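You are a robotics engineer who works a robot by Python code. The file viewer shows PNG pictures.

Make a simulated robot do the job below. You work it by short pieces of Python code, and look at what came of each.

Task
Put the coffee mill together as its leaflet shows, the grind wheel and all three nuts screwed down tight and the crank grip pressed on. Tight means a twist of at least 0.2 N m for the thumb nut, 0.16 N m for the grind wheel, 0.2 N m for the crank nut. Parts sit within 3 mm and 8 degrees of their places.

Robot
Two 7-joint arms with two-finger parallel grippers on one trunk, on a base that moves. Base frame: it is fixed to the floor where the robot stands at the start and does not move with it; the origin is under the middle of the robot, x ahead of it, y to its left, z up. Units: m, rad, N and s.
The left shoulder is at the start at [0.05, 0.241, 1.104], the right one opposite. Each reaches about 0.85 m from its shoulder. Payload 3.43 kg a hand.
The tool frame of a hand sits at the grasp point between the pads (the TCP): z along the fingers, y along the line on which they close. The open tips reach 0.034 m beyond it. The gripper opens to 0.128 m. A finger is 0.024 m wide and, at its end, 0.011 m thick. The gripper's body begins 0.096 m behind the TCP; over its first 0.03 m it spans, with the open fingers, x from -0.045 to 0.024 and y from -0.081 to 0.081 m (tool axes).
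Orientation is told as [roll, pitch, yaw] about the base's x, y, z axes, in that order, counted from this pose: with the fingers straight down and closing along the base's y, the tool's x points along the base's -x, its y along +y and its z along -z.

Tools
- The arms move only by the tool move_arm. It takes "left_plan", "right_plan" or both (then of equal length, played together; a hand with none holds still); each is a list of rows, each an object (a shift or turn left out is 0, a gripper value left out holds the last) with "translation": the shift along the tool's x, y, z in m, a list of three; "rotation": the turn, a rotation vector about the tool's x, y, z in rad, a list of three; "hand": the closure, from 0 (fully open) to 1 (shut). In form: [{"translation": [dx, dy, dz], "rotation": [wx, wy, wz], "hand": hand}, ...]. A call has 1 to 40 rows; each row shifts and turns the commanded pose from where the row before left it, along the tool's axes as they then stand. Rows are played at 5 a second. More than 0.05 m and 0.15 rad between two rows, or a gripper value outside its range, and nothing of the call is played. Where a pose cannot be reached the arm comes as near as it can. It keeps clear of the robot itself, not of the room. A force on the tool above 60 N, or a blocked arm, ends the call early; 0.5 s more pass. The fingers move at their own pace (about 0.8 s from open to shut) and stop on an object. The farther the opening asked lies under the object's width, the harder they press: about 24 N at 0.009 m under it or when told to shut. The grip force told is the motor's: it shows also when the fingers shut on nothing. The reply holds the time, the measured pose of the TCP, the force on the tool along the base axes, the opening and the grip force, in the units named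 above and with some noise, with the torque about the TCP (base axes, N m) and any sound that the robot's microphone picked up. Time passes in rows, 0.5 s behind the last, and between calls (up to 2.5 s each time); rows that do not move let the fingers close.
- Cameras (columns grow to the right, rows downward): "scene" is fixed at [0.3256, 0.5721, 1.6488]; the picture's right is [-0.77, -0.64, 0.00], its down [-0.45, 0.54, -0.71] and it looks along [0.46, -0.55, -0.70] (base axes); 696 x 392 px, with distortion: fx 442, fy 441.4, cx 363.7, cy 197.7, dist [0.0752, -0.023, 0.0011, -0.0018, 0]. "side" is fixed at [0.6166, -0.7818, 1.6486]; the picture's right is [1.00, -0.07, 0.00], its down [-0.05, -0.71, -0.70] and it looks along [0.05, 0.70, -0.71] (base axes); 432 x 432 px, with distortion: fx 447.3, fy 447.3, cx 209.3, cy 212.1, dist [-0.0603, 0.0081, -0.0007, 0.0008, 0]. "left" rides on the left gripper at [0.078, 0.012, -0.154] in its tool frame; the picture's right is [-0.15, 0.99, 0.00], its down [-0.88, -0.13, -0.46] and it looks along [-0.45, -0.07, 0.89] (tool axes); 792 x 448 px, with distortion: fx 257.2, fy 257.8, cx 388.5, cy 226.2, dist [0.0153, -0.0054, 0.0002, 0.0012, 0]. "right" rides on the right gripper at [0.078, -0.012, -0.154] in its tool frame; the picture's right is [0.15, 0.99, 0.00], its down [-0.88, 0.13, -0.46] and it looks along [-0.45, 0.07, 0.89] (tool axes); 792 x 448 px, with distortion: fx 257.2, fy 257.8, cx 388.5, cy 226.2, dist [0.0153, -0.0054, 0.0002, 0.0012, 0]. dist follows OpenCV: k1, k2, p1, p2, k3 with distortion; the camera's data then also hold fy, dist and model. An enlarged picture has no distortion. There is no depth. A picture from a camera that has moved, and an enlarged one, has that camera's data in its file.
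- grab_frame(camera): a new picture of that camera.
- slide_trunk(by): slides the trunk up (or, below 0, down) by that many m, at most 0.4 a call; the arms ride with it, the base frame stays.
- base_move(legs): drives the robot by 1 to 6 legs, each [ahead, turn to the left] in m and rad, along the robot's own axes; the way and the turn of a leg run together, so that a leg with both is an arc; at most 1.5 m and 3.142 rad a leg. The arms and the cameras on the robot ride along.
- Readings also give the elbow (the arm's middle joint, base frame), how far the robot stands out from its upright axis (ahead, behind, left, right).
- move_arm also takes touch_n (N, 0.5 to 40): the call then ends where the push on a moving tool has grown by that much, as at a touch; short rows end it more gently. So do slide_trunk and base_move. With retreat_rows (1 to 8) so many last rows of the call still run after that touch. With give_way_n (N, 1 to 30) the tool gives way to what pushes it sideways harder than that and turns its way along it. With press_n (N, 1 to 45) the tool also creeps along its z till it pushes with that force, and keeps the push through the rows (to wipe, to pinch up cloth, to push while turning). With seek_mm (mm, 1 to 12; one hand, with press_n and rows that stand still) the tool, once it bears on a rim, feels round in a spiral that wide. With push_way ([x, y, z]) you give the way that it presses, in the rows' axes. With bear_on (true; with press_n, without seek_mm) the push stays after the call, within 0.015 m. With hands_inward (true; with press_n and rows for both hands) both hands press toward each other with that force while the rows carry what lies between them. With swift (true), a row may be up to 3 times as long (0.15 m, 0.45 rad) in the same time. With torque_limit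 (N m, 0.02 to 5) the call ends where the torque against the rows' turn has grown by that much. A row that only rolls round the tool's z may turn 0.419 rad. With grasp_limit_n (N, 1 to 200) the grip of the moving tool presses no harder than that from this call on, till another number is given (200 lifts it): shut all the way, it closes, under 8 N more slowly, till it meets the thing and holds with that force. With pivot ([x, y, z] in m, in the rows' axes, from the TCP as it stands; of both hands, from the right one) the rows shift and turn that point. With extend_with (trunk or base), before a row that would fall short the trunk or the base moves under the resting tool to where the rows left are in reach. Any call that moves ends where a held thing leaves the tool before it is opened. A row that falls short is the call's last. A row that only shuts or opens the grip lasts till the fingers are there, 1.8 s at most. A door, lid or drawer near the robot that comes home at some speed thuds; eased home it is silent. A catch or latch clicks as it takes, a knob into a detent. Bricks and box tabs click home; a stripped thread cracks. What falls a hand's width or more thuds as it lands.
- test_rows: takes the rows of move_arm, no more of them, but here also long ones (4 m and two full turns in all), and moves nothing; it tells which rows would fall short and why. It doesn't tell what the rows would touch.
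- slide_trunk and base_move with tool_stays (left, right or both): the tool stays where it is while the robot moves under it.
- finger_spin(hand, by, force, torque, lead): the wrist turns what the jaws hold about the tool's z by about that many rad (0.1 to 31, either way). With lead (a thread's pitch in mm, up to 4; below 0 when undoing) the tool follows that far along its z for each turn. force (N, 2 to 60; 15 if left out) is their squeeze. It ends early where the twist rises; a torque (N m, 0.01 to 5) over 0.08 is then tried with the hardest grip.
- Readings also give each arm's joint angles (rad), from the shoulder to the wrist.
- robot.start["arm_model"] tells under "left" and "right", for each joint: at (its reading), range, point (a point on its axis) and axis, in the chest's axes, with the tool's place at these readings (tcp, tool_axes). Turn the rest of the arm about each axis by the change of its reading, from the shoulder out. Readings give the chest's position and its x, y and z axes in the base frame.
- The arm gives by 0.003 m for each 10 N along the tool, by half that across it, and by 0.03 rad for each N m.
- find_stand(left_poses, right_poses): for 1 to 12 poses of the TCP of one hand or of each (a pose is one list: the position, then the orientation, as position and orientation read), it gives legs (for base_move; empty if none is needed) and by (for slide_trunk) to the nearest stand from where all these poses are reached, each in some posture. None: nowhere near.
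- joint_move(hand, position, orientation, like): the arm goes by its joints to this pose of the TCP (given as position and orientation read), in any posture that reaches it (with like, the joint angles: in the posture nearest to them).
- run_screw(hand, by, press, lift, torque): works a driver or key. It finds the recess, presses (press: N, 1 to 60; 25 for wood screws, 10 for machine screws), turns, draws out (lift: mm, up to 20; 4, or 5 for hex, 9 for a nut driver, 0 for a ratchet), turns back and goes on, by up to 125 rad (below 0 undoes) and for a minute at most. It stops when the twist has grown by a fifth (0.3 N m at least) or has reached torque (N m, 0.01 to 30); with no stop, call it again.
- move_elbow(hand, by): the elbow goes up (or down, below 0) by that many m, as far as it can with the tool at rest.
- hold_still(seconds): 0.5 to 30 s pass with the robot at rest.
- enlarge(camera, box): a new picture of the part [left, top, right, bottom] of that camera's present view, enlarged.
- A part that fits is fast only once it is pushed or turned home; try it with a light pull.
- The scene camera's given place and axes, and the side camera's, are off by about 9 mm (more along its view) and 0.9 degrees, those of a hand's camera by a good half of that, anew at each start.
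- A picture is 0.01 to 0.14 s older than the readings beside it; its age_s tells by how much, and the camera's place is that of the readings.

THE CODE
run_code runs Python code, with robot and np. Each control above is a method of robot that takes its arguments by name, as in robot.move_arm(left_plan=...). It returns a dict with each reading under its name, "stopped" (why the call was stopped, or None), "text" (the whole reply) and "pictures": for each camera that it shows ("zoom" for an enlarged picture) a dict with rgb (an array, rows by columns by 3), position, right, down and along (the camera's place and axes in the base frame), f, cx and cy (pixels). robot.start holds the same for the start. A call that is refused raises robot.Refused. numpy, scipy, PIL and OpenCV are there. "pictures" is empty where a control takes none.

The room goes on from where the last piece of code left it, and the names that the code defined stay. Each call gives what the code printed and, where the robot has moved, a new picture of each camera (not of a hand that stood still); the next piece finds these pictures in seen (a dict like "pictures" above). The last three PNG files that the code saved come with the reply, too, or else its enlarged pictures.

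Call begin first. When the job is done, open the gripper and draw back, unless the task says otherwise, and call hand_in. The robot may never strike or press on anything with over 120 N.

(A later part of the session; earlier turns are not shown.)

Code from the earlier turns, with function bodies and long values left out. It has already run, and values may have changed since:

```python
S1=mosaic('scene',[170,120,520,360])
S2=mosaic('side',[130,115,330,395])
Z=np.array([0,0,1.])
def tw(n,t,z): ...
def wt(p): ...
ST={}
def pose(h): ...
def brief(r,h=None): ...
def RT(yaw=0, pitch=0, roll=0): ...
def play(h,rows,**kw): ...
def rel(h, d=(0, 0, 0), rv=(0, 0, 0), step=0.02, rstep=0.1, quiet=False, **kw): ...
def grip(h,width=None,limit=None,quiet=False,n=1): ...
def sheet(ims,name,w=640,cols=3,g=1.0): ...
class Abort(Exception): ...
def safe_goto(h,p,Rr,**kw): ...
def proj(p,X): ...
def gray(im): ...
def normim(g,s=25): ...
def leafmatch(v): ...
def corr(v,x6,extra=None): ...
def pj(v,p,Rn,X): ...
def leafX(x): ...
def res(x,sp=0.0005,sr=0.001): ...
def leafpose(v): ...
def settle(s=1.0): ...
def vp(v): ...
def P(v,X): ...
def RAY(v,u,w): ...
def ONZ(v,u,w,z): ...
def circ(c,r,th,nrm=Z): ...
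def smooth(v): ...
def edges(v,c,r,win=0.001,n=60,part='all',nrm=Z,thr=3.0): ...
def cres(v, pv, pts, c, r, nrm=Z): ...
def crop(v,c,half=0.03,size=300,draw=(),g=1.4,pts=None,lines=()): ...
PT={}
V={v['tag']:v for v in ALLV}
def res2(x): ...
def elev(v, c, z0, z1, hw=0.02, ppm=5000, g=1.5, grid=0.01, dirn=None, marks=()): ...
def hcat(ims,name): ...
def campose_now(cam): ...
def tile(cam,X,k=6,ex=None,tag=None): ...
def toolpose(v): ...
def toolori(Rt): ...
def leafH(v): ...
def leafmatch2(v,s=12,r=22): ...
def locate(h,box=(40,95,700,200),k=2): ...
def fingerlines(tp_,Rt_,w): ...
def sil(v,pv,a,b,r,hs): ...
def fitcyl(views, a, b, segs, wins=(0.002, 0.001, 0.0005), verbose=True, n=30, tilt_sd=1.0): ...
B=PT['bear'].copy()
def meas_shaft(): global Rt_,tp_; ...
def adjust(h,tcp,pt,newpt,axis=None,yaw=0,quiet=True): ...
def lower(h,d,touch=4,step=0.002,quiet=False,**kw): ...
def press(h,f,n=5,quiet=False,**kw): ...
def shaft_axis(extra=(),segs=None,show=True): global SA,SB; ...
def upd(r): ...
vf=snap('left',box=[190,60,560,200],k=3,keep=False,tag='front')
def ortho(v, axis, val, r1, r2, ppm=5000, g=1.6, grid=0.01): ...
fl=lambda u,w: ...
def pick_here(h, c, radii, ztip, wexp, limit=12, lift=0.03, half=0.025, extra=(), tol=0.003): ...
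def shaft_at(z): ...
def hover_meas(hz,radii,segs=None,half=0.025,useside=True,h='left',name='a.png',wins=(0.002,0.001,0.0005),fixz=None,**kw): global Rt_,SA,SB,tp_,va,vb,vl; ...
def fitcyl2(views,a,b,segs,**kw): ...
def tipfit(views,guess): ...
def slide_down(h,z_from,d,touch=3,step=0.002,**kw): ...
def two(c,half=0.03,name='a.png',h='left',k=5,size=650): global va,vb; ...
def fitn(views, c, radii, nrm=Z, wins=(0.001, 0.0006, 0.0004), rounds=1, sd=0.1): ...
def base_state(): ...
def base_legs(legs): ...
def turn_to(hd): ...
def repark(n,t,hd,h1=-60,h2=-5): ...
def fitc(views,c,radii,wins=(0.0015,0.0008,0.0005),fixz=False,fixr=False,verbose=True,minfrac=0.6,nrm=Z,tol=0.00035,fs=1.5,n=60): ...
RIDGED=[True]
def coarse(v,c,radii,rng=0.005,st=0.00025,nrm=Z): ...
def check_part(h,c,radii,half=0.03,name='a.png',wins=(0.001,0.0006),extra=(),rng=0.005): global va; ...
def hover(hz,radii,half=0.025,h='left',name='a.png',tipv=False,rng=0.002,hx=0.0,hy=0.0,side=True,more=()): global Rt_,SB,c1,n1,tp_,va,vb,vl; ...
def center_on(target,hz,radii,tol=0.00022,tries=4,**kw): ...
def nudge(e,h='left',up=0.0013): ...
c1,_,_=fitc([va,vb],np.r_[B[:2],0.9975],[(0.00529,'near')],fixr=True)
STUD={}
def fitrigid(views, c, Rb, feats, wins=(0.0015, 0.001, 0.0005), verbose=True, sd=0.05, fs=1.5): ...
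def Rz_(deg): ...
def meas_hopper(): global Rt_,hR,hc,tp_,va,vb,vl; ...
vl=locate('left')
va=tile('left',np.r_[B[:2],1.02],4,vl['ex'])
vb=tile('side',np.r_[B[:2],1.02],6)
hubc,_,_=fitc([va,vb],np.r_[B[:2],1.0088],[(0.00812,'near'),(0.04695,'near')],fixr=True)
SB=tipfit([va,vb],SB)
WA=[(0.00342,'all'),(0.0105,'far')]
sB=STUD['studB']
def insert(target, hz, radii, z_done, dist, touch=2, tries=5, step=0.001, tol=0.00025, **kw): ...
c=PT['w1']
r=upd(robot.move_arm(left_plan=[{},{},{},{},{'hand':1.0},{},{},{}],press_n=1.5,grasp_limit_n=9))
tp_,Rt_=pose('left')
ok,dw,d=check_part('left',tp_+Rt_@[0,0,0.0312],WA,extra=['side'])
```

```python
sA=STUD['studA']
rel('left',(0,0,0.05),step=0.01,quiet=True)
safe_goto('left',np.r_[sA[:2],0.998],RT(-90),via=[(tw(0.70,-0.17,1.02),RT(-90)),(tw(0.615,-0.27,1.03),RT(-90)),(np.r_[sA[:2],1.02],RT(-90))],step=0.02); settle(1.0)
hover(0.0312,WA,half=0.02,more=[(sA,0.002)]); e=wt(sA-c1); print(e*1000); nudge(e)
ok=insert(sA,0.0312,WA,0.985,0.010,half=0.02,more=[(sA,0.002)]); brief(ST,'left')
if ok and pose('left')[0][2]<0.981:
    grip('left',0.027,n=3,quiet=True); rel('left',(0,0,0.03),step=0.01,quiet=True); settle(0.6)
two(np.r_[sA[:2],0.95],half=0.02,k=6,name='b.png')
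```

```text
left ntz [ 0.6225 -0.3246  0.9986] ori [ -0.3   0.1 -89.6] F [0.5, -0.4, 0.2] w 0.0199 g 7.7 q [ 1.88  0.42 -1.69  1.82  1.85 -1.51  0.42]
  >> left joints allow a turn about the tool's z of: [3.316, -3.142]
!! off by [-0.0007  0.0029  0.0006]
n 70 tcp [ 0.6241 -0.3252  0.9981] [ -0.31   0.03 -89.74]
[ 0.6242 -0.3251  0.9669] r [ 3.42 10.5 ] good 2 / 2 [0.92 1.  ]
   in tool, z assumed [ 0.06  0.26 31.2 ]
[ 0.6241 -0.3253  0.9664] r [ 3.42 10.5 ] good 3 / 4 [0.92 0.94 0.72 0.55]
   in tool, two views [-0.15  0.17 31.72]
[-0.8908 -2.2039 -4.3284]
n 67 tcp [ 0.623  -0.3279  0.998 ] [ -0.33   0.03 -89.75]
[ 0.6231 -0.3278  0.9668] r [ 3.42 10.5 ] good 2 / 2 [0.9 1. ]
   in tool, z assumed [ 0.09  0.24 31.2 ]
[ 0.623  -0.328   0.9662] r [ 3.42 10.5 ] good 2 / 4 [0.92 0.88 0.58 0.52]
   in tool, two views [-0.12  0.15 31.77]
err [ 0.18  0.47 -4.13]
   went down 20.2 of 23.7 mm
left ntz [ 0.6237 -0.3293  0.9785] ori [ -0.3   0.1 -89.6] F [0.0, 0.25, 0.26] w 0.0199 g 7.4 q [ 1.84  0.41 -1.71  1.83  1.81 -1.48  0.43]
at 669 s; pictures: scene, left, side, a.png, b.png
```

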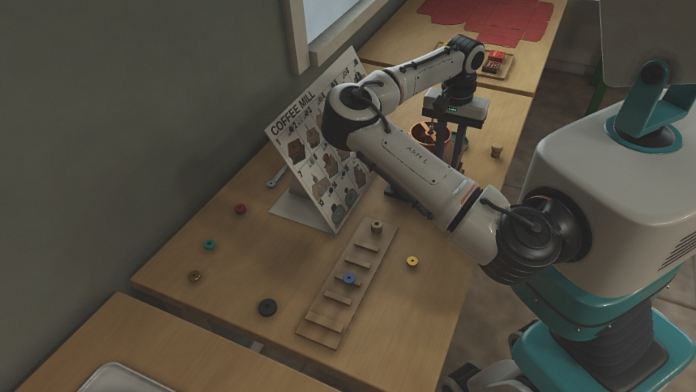

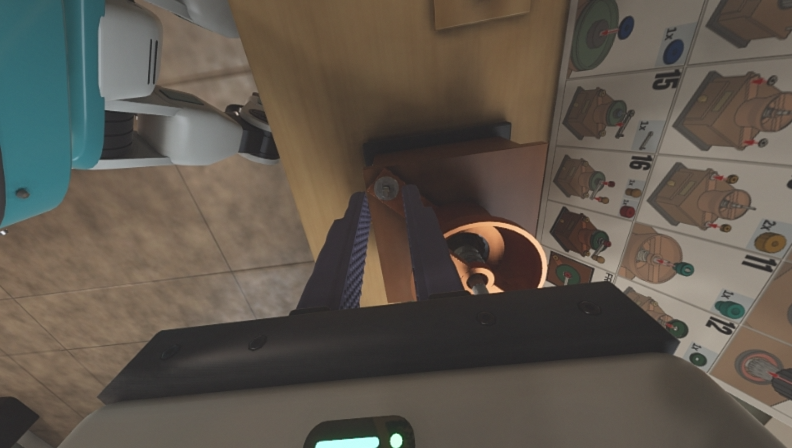

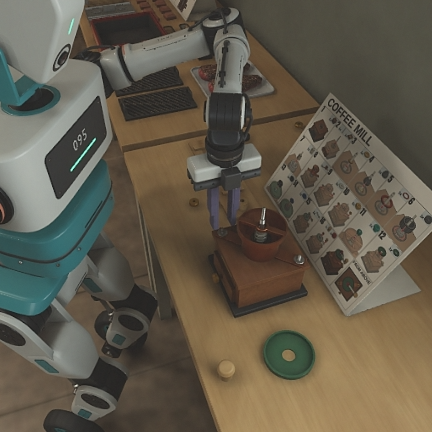

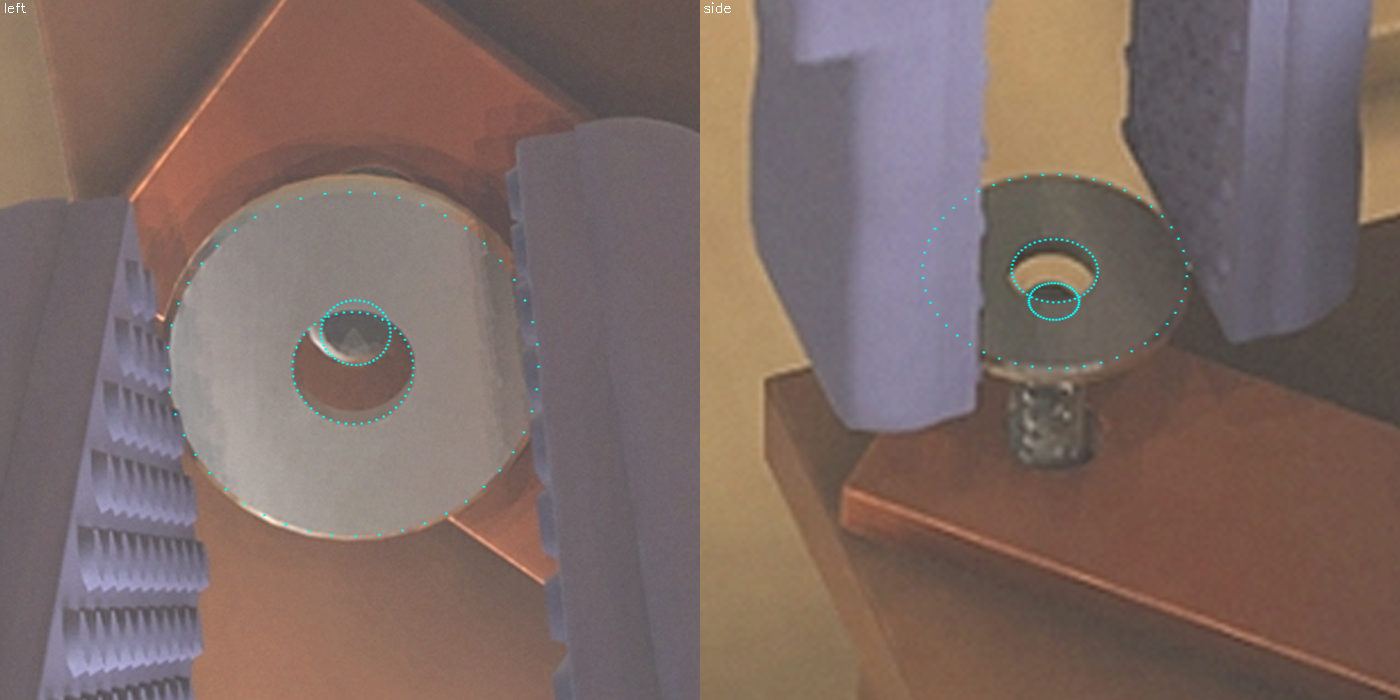

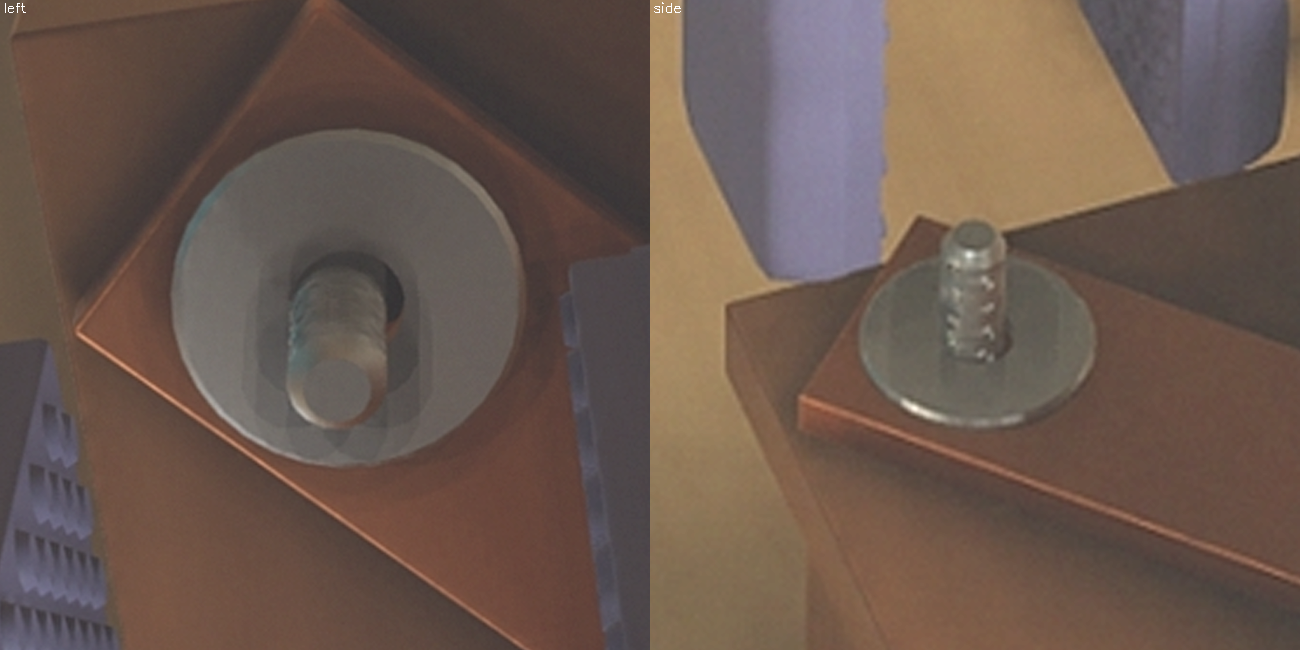

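```python
rel('left',(0,0,0.03),quiet=True)
safe_goto('left',tw(0.60,-0.26,1.02),RT(-108),via=[(tw(0.61,-0.29,1.04),RT(-90))]); settle(1.0)
tp_,Rt_=pose('left'); w=ST['left_width']
b=tile('side',tp_+Z*0.035,4); i1=elev(b,tp_,tp_[2]-0.06,tp_[2]+0.11,hw=0.055,ppm=6000,dirn=Rt_[:,1])
safe_goto('left',tw(0.60,-0.26,1.02),RT(-18)); settle(1.0)
tp_,Rt_=pose('left')
b=tile('side',tp_+Z*0.035,4); cc=tp_-Rt_[:,1]*(w/2+0.012); i2=elev(b,cc,tp_[2]-0.06,tp_[2]+0.11,hw=0.055,ppm=6000,dirn=-Rt_[:,0])
hcat([i1,i2],'a.png'); print(w,tp_[2])
RIDGED[0]=True
print(fitc([S1,S2,V['m6'],V['m9'],V['l1']],PT['nut1'],[(0.0125,'far')],fixz=True)[1]); RIDGED[0]=False
hcat([elev(u,PT['nut1'],0.825,0.87,hw=0.02,ppm=9000,g=1.8,grid=0.005) for u in(S1,S2,vf)],'b.png')
```

```text
left ntz [ 0.5989 -0.2619  1.0196] ori [  -0.1   -0.4 -108.3] F [0.5, -0.1, 0.0] w 0.0267 g 0.1 q [ 1.9   0.58 -1.59  2.08  1.89 -1.57  0.21]
  >> left joints allow a turn about the tool's z of: [3.316, -3.491]
left ntz [ 0.6005 -0.2584  1.018 ] ori [  0.1   0.1 -18. ] F [-0.3, 0.4, 0.1] w 0.0267 g 0.1 q [ 2.07  0.57 -1.77  2.08  1.97 -1.45  1.74]
  >> left joints allow a turn about the tool's z of: [4.887, -1.92]
0.0267 1.018
[ 0.623  -0.1213  0.8539] r [12.2291] good 5 / 5 [0.99 0.97 0.88 0.98 0.86]
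[0.0122]
at 679 s; pictures: scene, left, side, a.png, b.png
```

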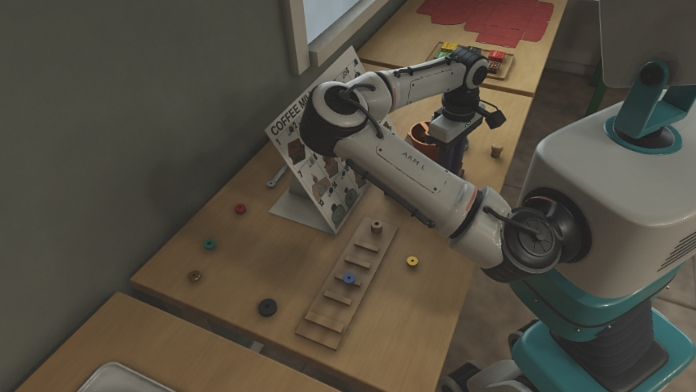

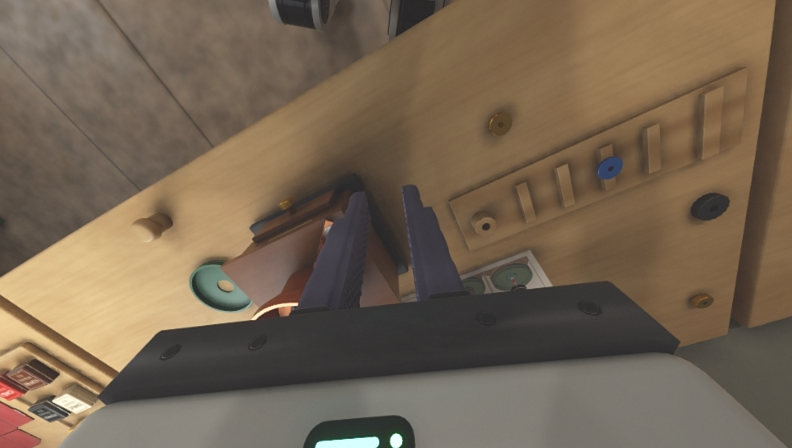

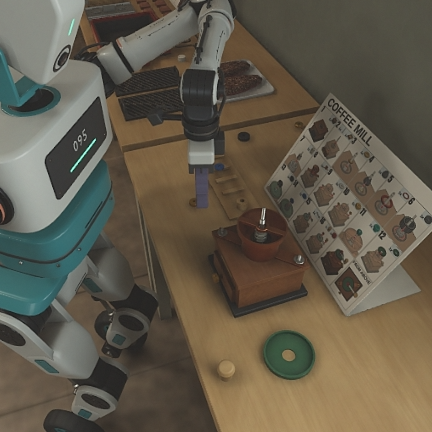

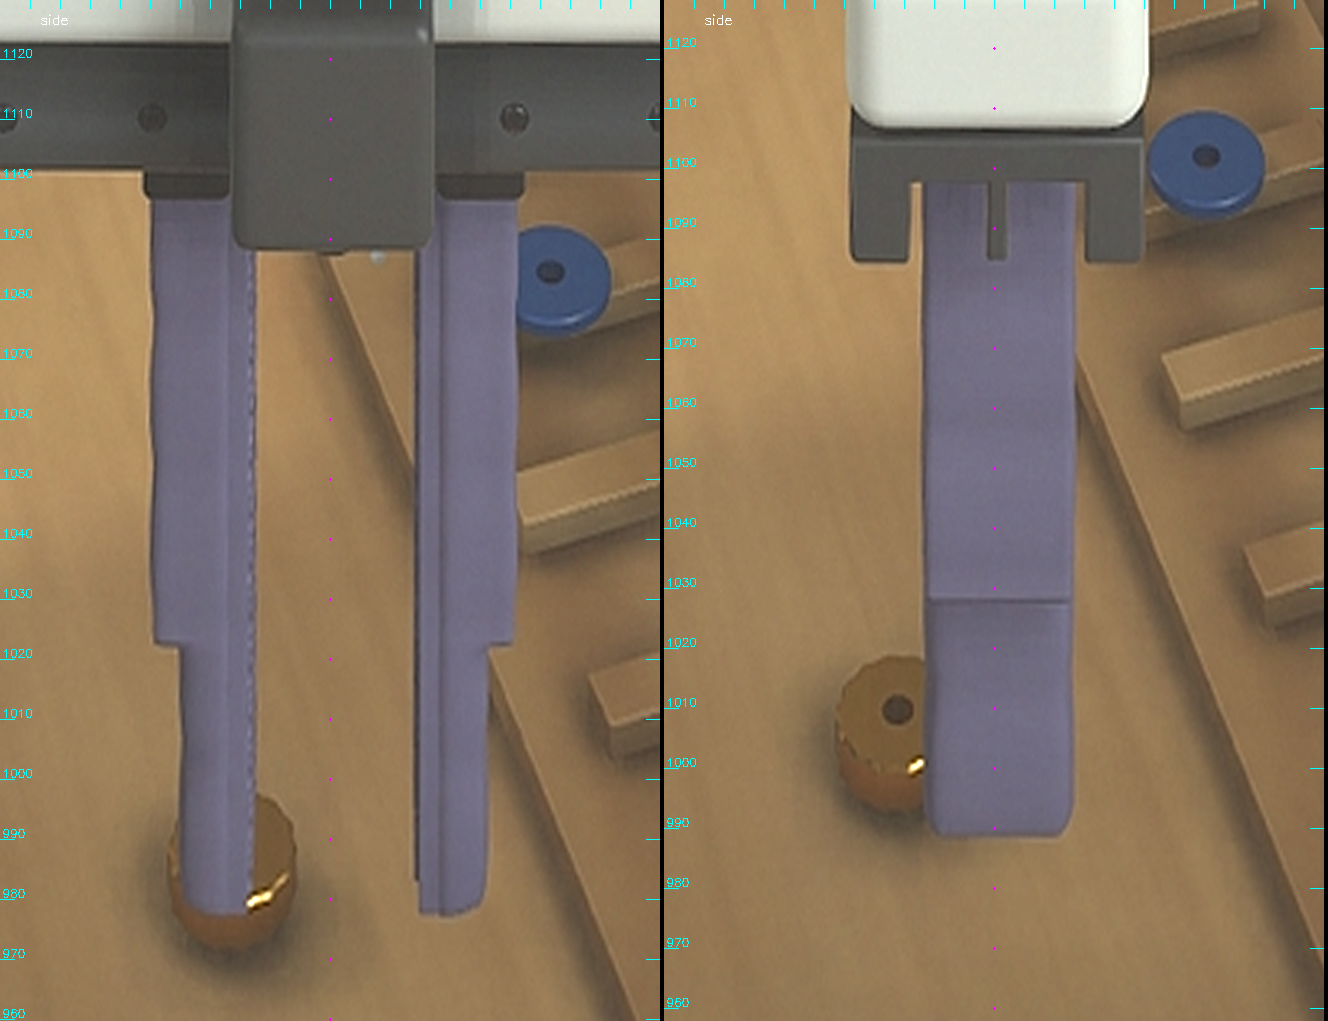

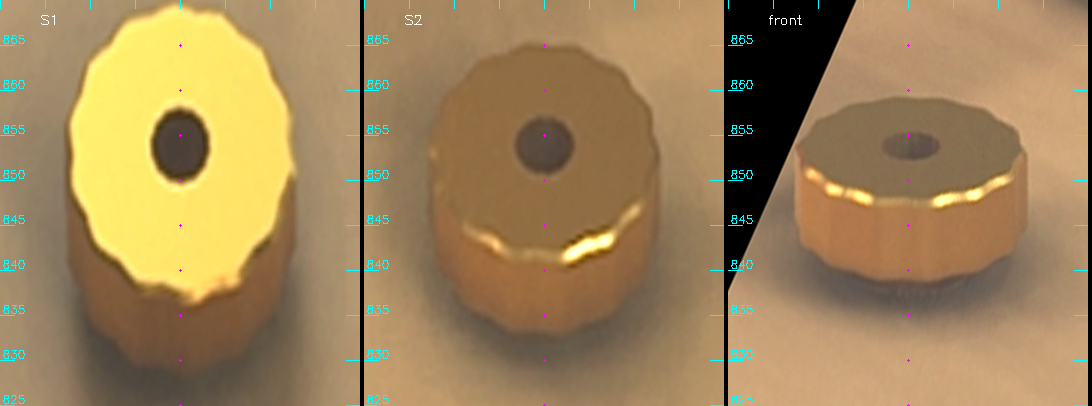

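```python
c=PT['nut1']; NU=[(0.00321,'all')]
safe_goto('left',np.r_[c[:2],0.915],RT(-45),via=[(np.r_[c[:2],1.0],RT(-45))],hand=1-0.042/0.128); settle(0.8)
hz=pick_here('left',c,NU,0.8445,0.025,limit=15,half=0.025,lift=0.04,extra=['side']); print(hz)
safe_goto('left',np.r_[sA[:2],1.004],RT(-90),via=[(tw(0.62,-0.2,1.03),RT(-70)),(tw(0.615,-0.28,1.03),RT(-90)),(np.r_[sA[:2],1.02],RT(-90))],step=0.025); settle(1.0)
hover(hz,NU,half=0.022,more=[(sA,0.002)],name='b.png'); e=wt(sA-c1); print(e*1000)
```

```text
left ntz [ 0.6222 -0.1202  0.9159] ori [  0.2  -0.1 -45. ] F [0.1, -0.2, 0.1] w 0.0418 g 0.1 q [ 1.86  1.09 -1.93  2.48  1.56 -1.41  1.18]
  >> left joints allow a turn about the tool's z of: [4.189, -1.745]
[ 0.6235 -0.1206  0.8539] r [3.21] good 1 / 1 [1.]
   part in tool (mm) [ 0.53  0.65 62.95]
[ 0.6235 -0.1208  0.8539] r [3.21] good 1 / 1 [1.]
   part in tool (mm) [ 0.55 -0.92 22.33]
left ntz [ 0.6231 -0.1209  0.8772] ori [  0.2  -0.2 -45. ] F [0.06, 0.04, 0.0] w 0.0249 g 13.4 q [ 1.75  1.08 -1.99  2.46  1.41 -1.34  1.21]
  >> left joints allow a turn about the tool's z of: [4.189, -1.745]
left ntz [ 0.6235 -0.1211  0.9165] ori [  0.2  -0.2 -45. ] F [0.29, 0.09, -0.38] w 0.0249 g 13.7 q [ 1.84  1.1  -1.9   2.48  1.56 -1.42  1.18]
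[ 0.6239 -0.1214  0.8942] r [3.21] good 1 / 1 [1.]
   part in tool (mm) [-0.24  0.15 23.43]
0.022326062873633378
left ntz [ 0.622  -0.3269  1.004 ] ori [  0.    0.1 -89.9] F [-0.4, 0.6, -1.1] w 0.0249 g 13.8 q [ 1.89  0.41 -1.69  1.82  1.86 -1.51  0.42]
  >> left joints allow a turn about the tool's z of: [3.316, -3.142]
n 70 tcp [ 0.6228 -0.3276  1.0042] [ -0.04  -0.03 -90.05]
[ 0.623  -0.3274  0.9818] r [3.21] good 1 / 1 [1.]
   in tool, z assumed [ 0.23  0.26 22.33]
[ 0.6228 -0.3275  0.9814] r [3.21] good 2 / 2 [1. 1.]
   in tool, two views [ 0.09  0.08 22.77]
[  0.3278   0.0358 -19.3389]
at 698 s; pictures: scene, left, side, a.png, b.png
```

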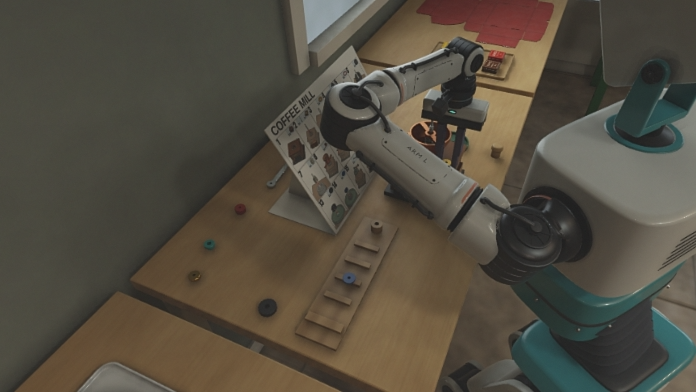

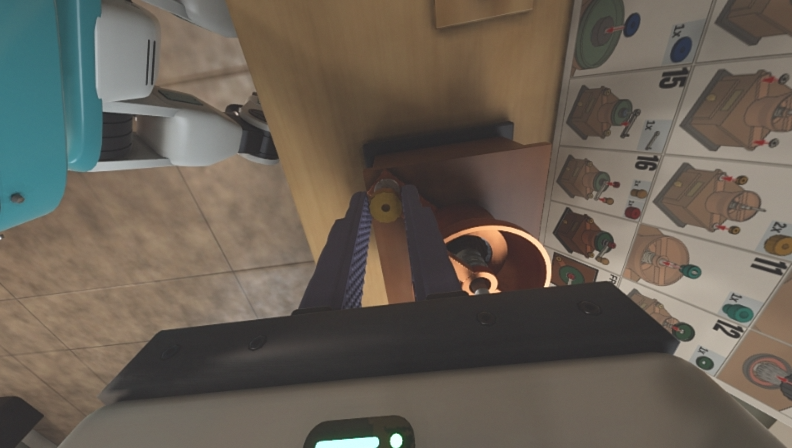

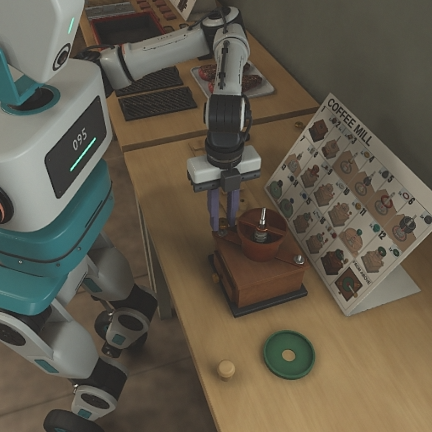

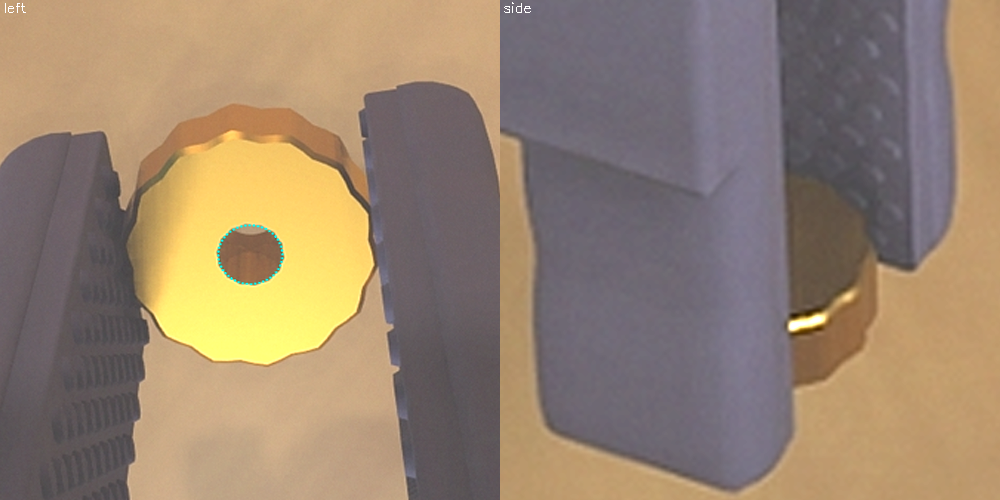

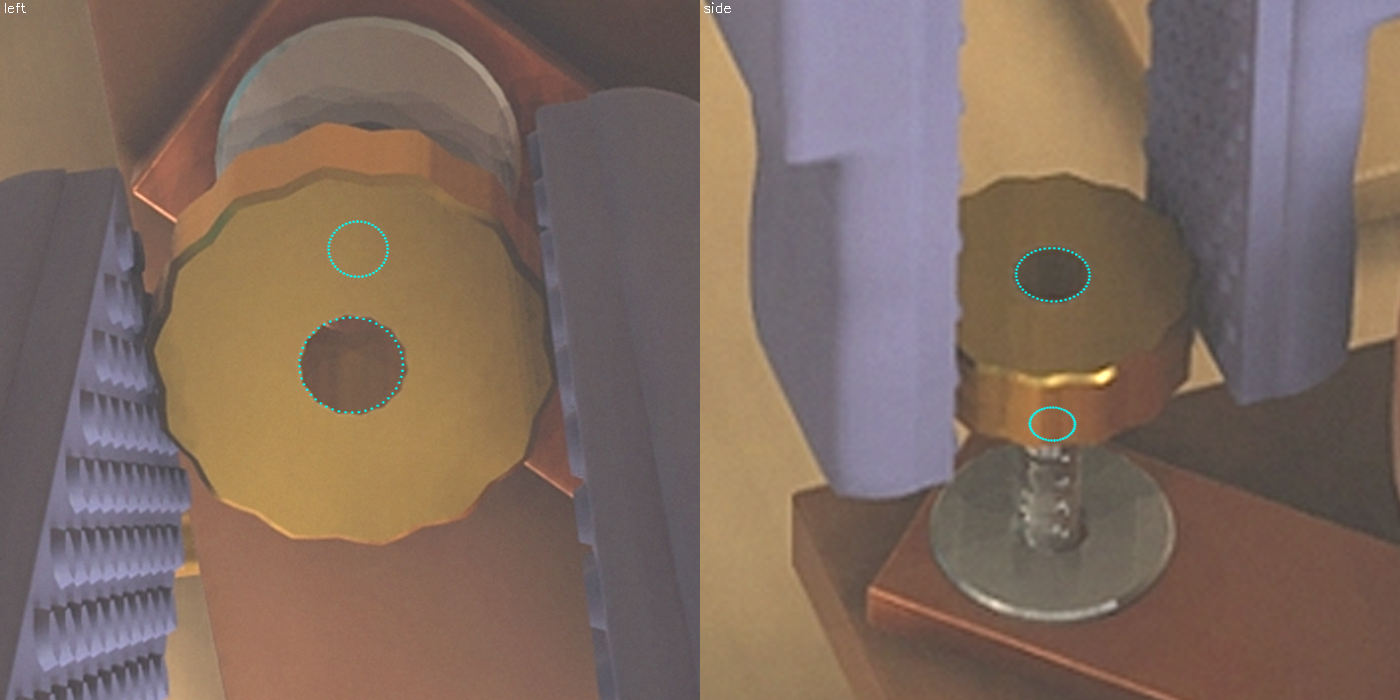

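```python
hzn=0.02277
nudge(e)
r=lower('left',0.016,touch=2,step=0.001); settle(0.6)
hover(hzn,NU,half=0.022,more=[(sA,0.002)]); e=wt(sA-c1); print(e*1000, ST['left_mean force'])
```

```text
left ntz [ 0.6242 -0.3268  0.9889] ori [ -0.1  -0.1 -89.9] F [0.0, 0.1, -0.7] w 0.0249 g 13.9 q [ 1.88  0.4  -1.72  1.82  1.84 -1.48  0.42]
  >> left joints allow a turn about the tool's z of: [3.316, -3.142]
   went down 15.2 of 16.0 mm
n 62 tcp [ 0.6231 -0.3277  0.9889] [ -0.06  -0.03 -90.07]
[ 0.6233 -0.3276  0.9661] r [3.21] good 1 / 1 [0.95]
   in tool, z assumed [ 0.07  0.22 22.77]
[ 0.6231 -0.3276  0.9661] r [3.21] good 2 / 2 [0.97 1.  ]
   in tool, two views [ 0.08  0.07 22.82]
[ 0.0426  0.1241 -4.0012] [-0.1, 0.09, -0.39]
at 704 s; pictures: scene, left, side, a.png
```

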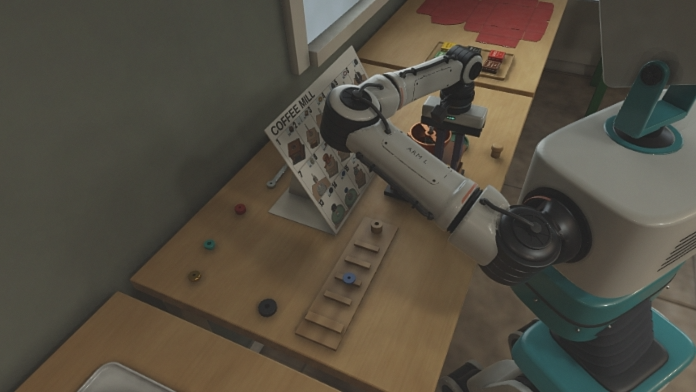

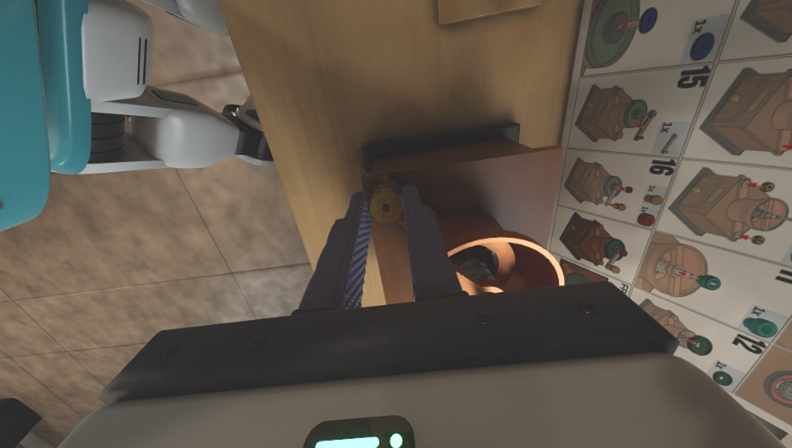

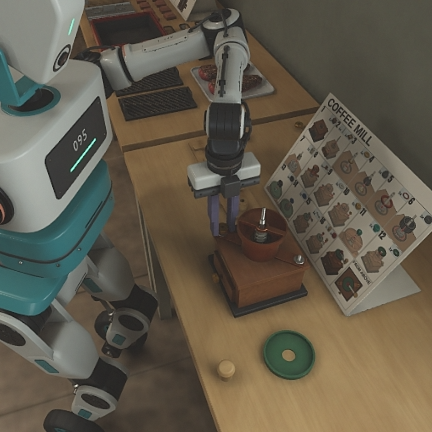

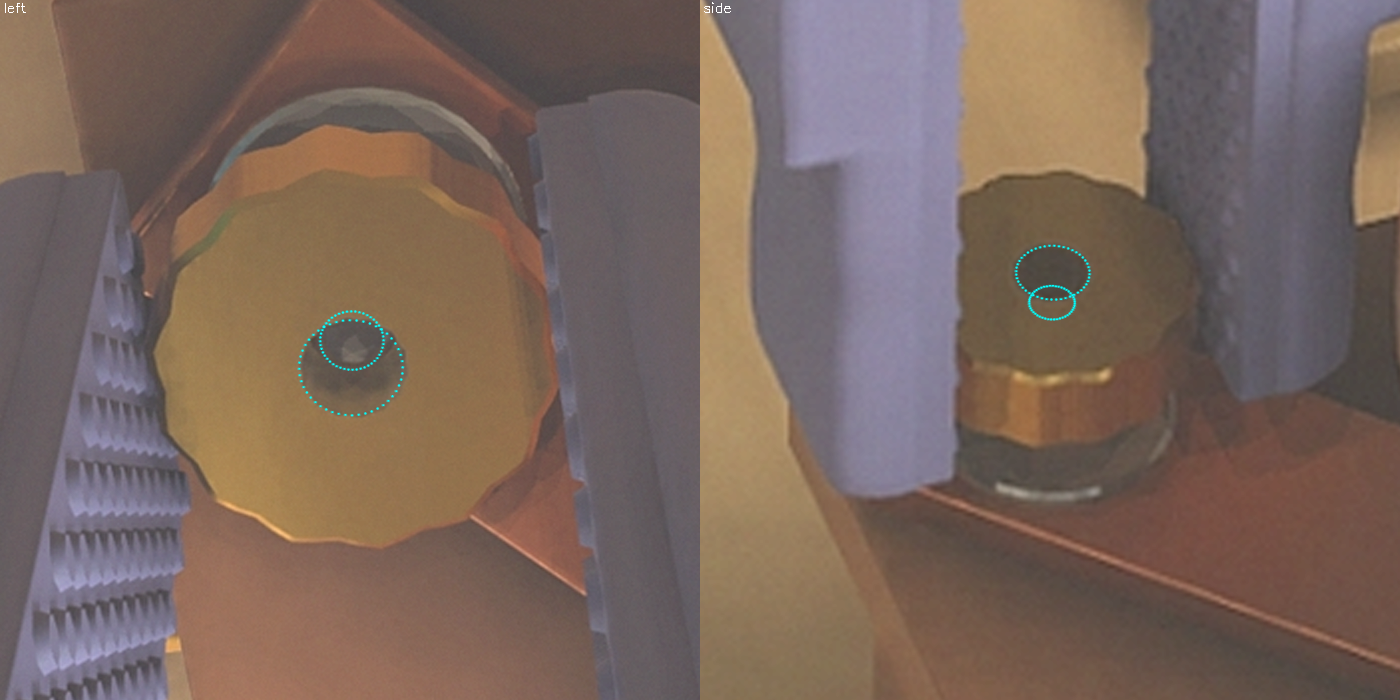

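```python
r=lower('left',0.008,touch=2,step=0.0008); settle(0.6)
hover(hzn,NU,half=0.022,more=[(sA,0.002)]); e=wt(sA-c1); print(e*1000, ST['left_mean force'])
```

```text
left ntz [ 0.6226 -0.3273  0.9856] ori [  0.   -0.1 -90.1] F [0.4, 0.5, 0.1] w 0.0249 g 13.2 q [ 1.88  0.4  -1.72  1.83  1.84 -1.48  0.42]
STOPPED: stopped in row 5 (left hand): the force on the tool changed by as much as was asked; the commanded pose now lies on the row's line, as far along as the tool got
  >> left joints allow a turn about the tool's z of: [3.316, -3.142] | stopped in row 5 (left hand): the force on the tool changed by as much as was asked; the commanded pose now lies on the row's line, as far along as the tool got
   went down 3.4 of 8.0 mm
n 60 tcp [ 0.6231 -0.3274  0.9865] [ -0.04  -0.02 -90.08]
[ 0.6233 -0.327   0.9637] r [3.21] good 1 / 1 [1.]
   in tool, z assumed [ 0.37  0.23 22.77]
[ 0.6231 -0.3271  0.9634] r [3.21] good 2 / 2 [1. 1.]
   in tool, two views [ 0.27  0.08 23.09]
[ 0.054  -0.414  -1.3432] [-0.01, -0.09, 0.13]
at 706 s; pictures: scene, side, a.png
```

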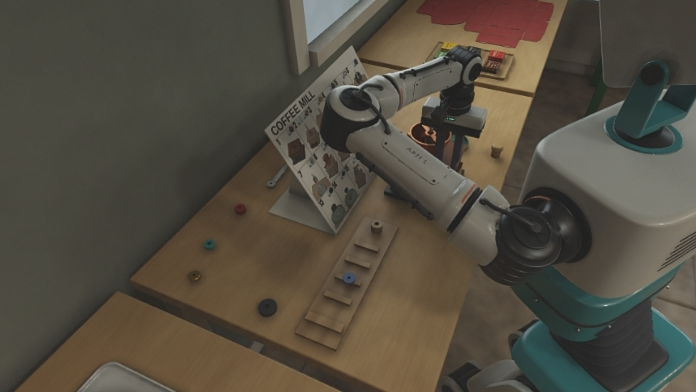

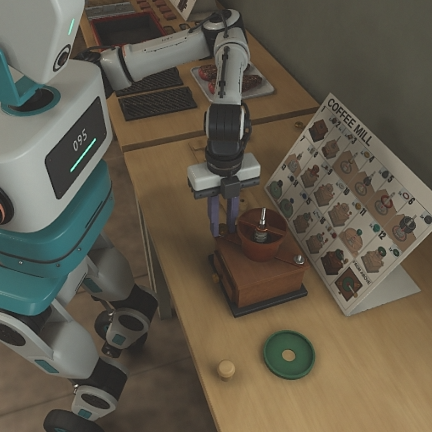

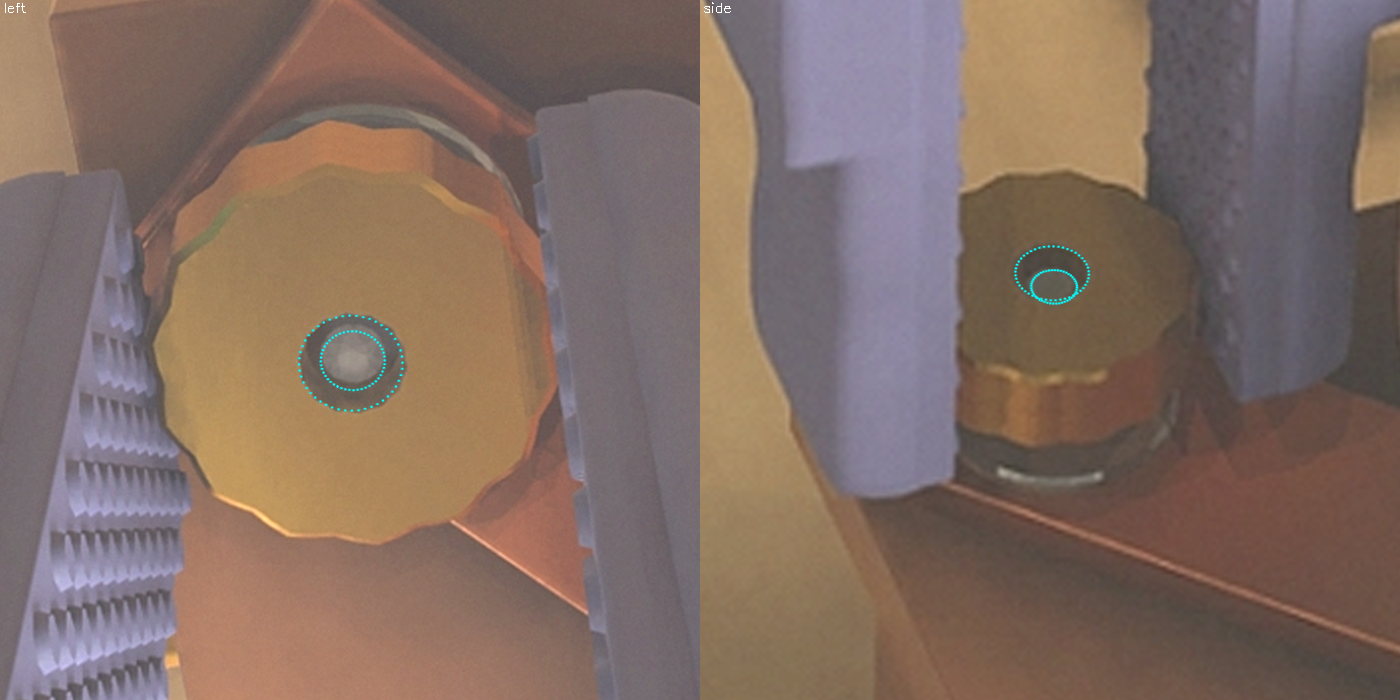

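```python
def spin_rows(ang,step=0.15,lead=0.0):
    n=int(np.ceil(abs(ang)/step)); return [{'rotation':[0,0,ang/n],'translation':[0,0,lead*ang/n/(2*np.pi)]} for i in range(n)]
def tq(): return np.round(ST['left_torque'],3)
# regrip at yaw 0 so that the strokes lie tangential to the hopper
grip('left',0.030,n=1,quiet=True)
play('left',spin_rows(-np.pi/2,0.2)); settle(0.6); brief(ST,'left')
ok,dw,d=check_part('left',np.r_[sA[:2],0.9634],NU)
if np.hypot(*d[:2])>0.0006: nudge(wt(dw))
grip('left',None,limit=15,n=2)
r=upd(robot.move_arm(left_plan=[{},{}]+spin_rows(np.pi/2,0.12)+[{},{}],press_n=3,torque_limit=0.15)); brief(r,'left'); print(tq())
settle(0.6); hover(hzn,NU,half=0.022,more=[(sA,0.002)])
```

```text
left ntz [ 0.6227 -0.3275  0.9859] ori [-0.1  0.1 -0.2] F [-0.31, 0.19, -0.28] w 0.0299 g 0.1 q [ 2.    0.38 -1.86  1.82  1.93 -1.37  1.95]
[ 0.6225 -0.3262  0.9634] r [3.21] good 1 / 1 [0.77]
   part in tool (mm) [ 0.16  0.8  22.69]
left ntz [ 0.6227 -0.3272  0.9863] ori [-0.1  0.1 -0.2] F [0.06, -0.62, -0.24] w 0.025 g 13.6 q [ 2.    0.38 -1.86  1.83  1.93 -1.37  1.95]
  >> left joints allow a turn about the tool's z of: [4.887, -1.571]
left ntz [ 0.6231 -0.3267  0.9859] ori [ -0.2  -0.2 -89.9] F [0.27, -0.46, 2.78] w 0.0249 g 14.3 q [ 1.84  0.42 -1.67  1.83  1.81 -1.51  0.43]
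  >> left joints allow a turn about the tool's z of: [3.316, -3.142]
[0.02 0.   0.  ]
n 61 tcp [ 0.6232 -0.3265  0.9865] [ -0.19  -0.18 -90.06]
[ 0.6233 -0.3269  0.9637] r [3.21] good 1 / 1 [1.]
   in tool, z assumed [-0.4   0.21 22.77]
[ 0.6231 -0.3271  0.9632] r [3.21] good 2 / 2 [1.   0.97]
   in tool, two views [-0.56  0.06 23.23]
at 717 s; pictures: scene, side, a.png
```

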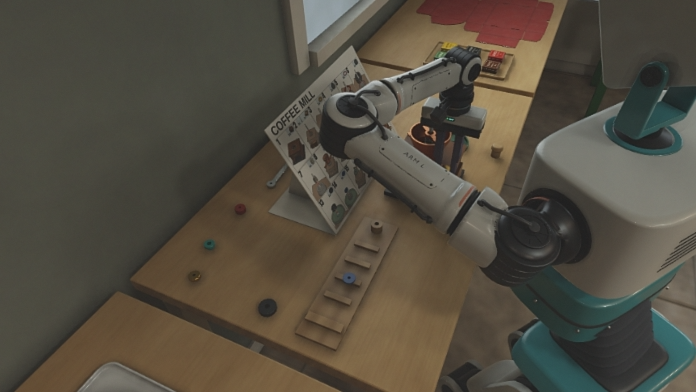

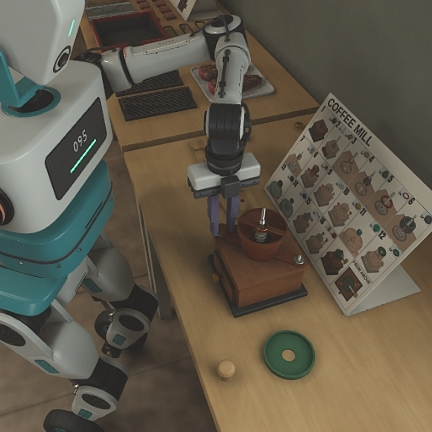

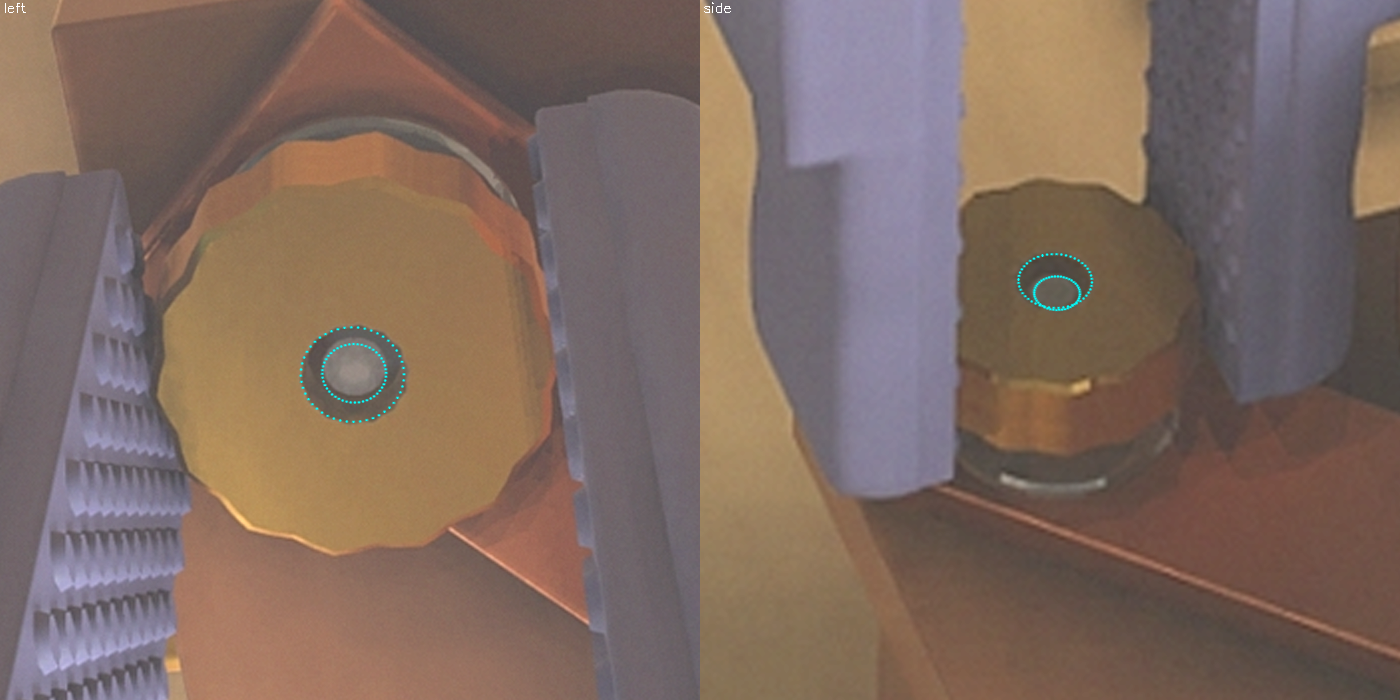

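```python
grip('left',0.031,n=1,quiet=True)
play('left',spin_rows(-np.pi/2,0.2)); settle(0.6)
ok,dw,d=check_part('left',np.r_[sA[:2],0.9632],NU)
if np.hypot(*d[:2])>0.0005: nudge(wt(dw))
r=upd(robot.finger_spin(hand='left',by=6.28,force=15,torque=0.28,lead=1.0)); brief(r,'left'); print(r['clock'])
settle(0.6)
def nut_z(s,zg):
    global va,vb,vl
    vl=locate('left'); va=tile('left',np.r_[s[:2],zg],6,vl['ex']); vb=tile('side',np.r_[s[:2],zg],6)
    c,_,_=fitc([va],np.r_[s[:2],zg],NU,fixr=True,fixz=True,verbose=False); o,d=vp(va)[0],c-vp(va)[0]
    c2,_,_=fitc([va,vb],c,NU,fixr=True); print('tool',wt(toolpose(vl)[0]),toolori(toolpose(vl)[1]))
    sheet([crop(u,c2,0.025,600,draw=[(c2,NU[0][0])],g=1.8) for u in (va,vb)],'a.png',w=600); return c2
nut_z(sA,0.9622)
```

```text
[ 0.6227 -0.3262  0.9632] r [3.21] good 1 / 1 [0.78]
   part in tool (mm) [-0.07 -0.33 20.66]
left ntz [ 0.6225 -0.3271  0.9849] ori [  0.1  -0.3 119.1] F [-0.02, 0.0, -0.07] w 0.0389 g 0.1 q [ 1.54  0.39 -1.35  1.82  1.6  -1.78 -2.17]
  >> fingers rolled: 6.283 | strokes: 4
744.0
[ 0.6234 -0.3259  0.961 ] r [3.21] good 0 / 2 [0.4  0.57]
tool [ 0.6233 -0.3277  0.9842] [  0.09  -0.35 119.04]
at 745 s; pictures: scene, left, side, a.png
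```

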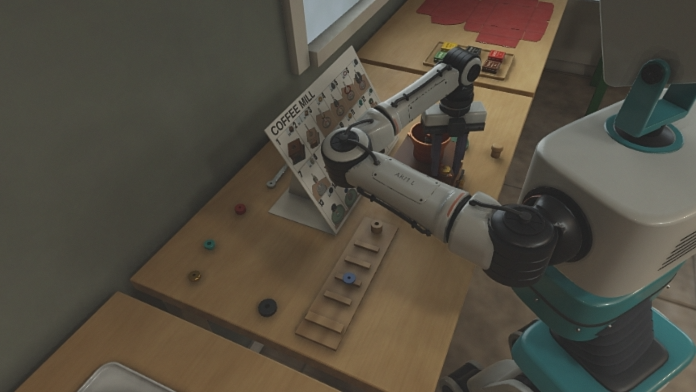

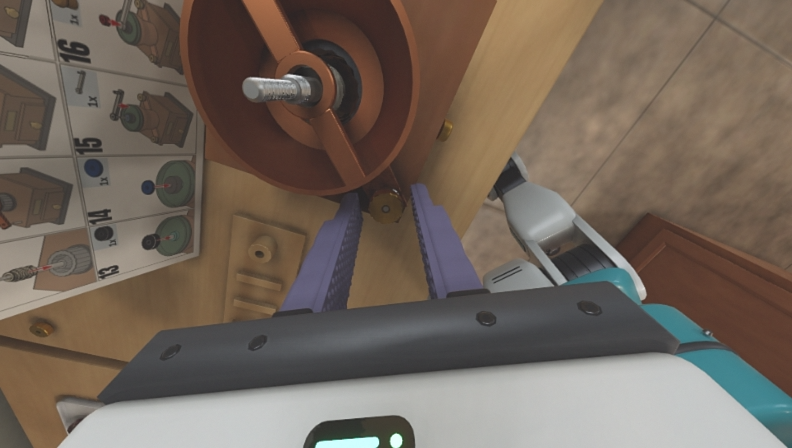

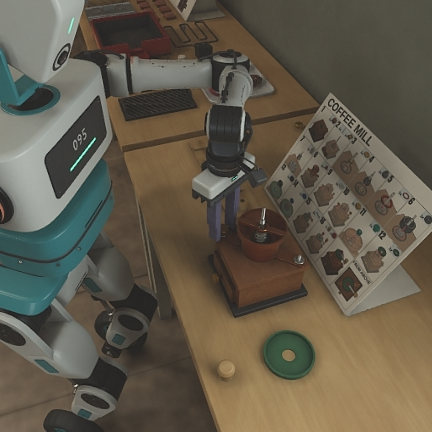

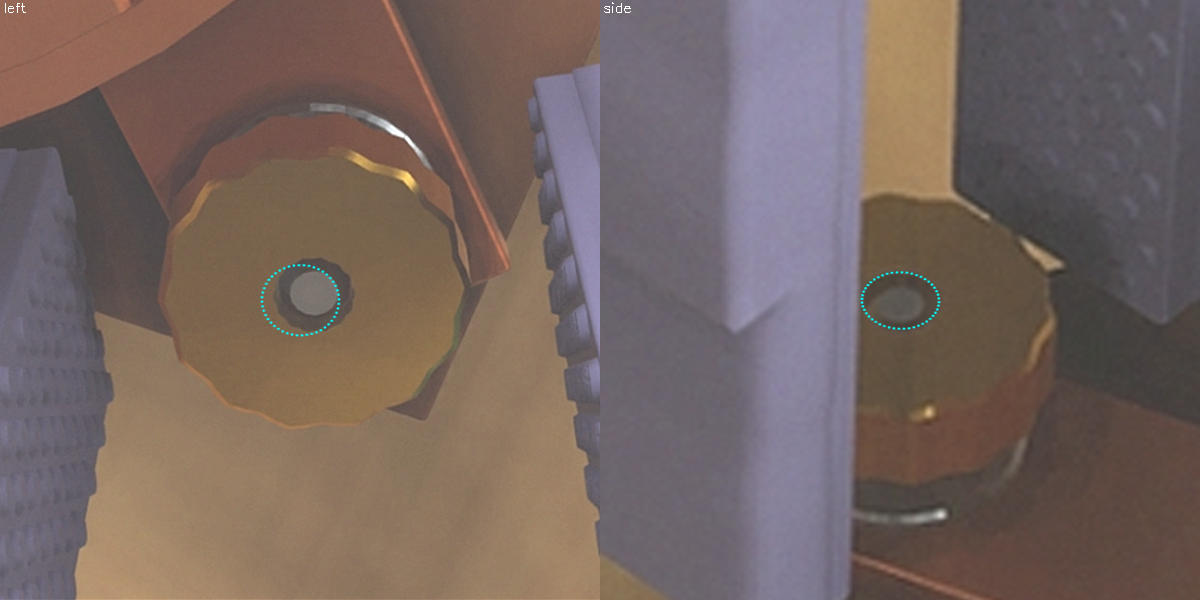

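```python
a2=tile('left',np.r_[B[:2],1.03],3,vl['ex']); b2=tile('side',np.r_[B[:2],1.02],6); b3=tile('side',sB,6)
hub2,_,_=fitc([a2,b2],hubc,[(0.00812,'near'),(0.04695,'near')],fixr=True); print('hub shift',wt(hub2-hubc)*1000)
t2=tipfit([a2,b2],SB); print('tip shift',wt(t2-SB)*1000)
print('stud B',wt(fitc([b3],sB,[(0.002,'all')],wins=(0.001,0.0005),fixz=True,fixr=True)[0]-sB)*1000)
sheet([crop(u,hub2,0.06,600,draw=[(hubc,0.04695),(SB,0.002)],g=1.6) for u in (a2,b2)],'a.png',w=600)
```

```text
[ 0.6832 -0.3887  1.0089] r [ 8.12 46.95] good 3 / 4 [0.97 0.36 1.   0.94]
hub shift [-0.0652 -1.2244  0.2853]
[ 0.6829 -0.3876  1.0588] r [1.95] good 2 / 2 [0.45 0.92]
tip shift [-0.2338 -0.023   0.0843]
[ 0.7431 -0.4474  0.9619] r [2.] good 1 / 1 [0.9]
stud B [-0.0252 -0.0877  0.    ]
at 745 s; pictures: a.png
```

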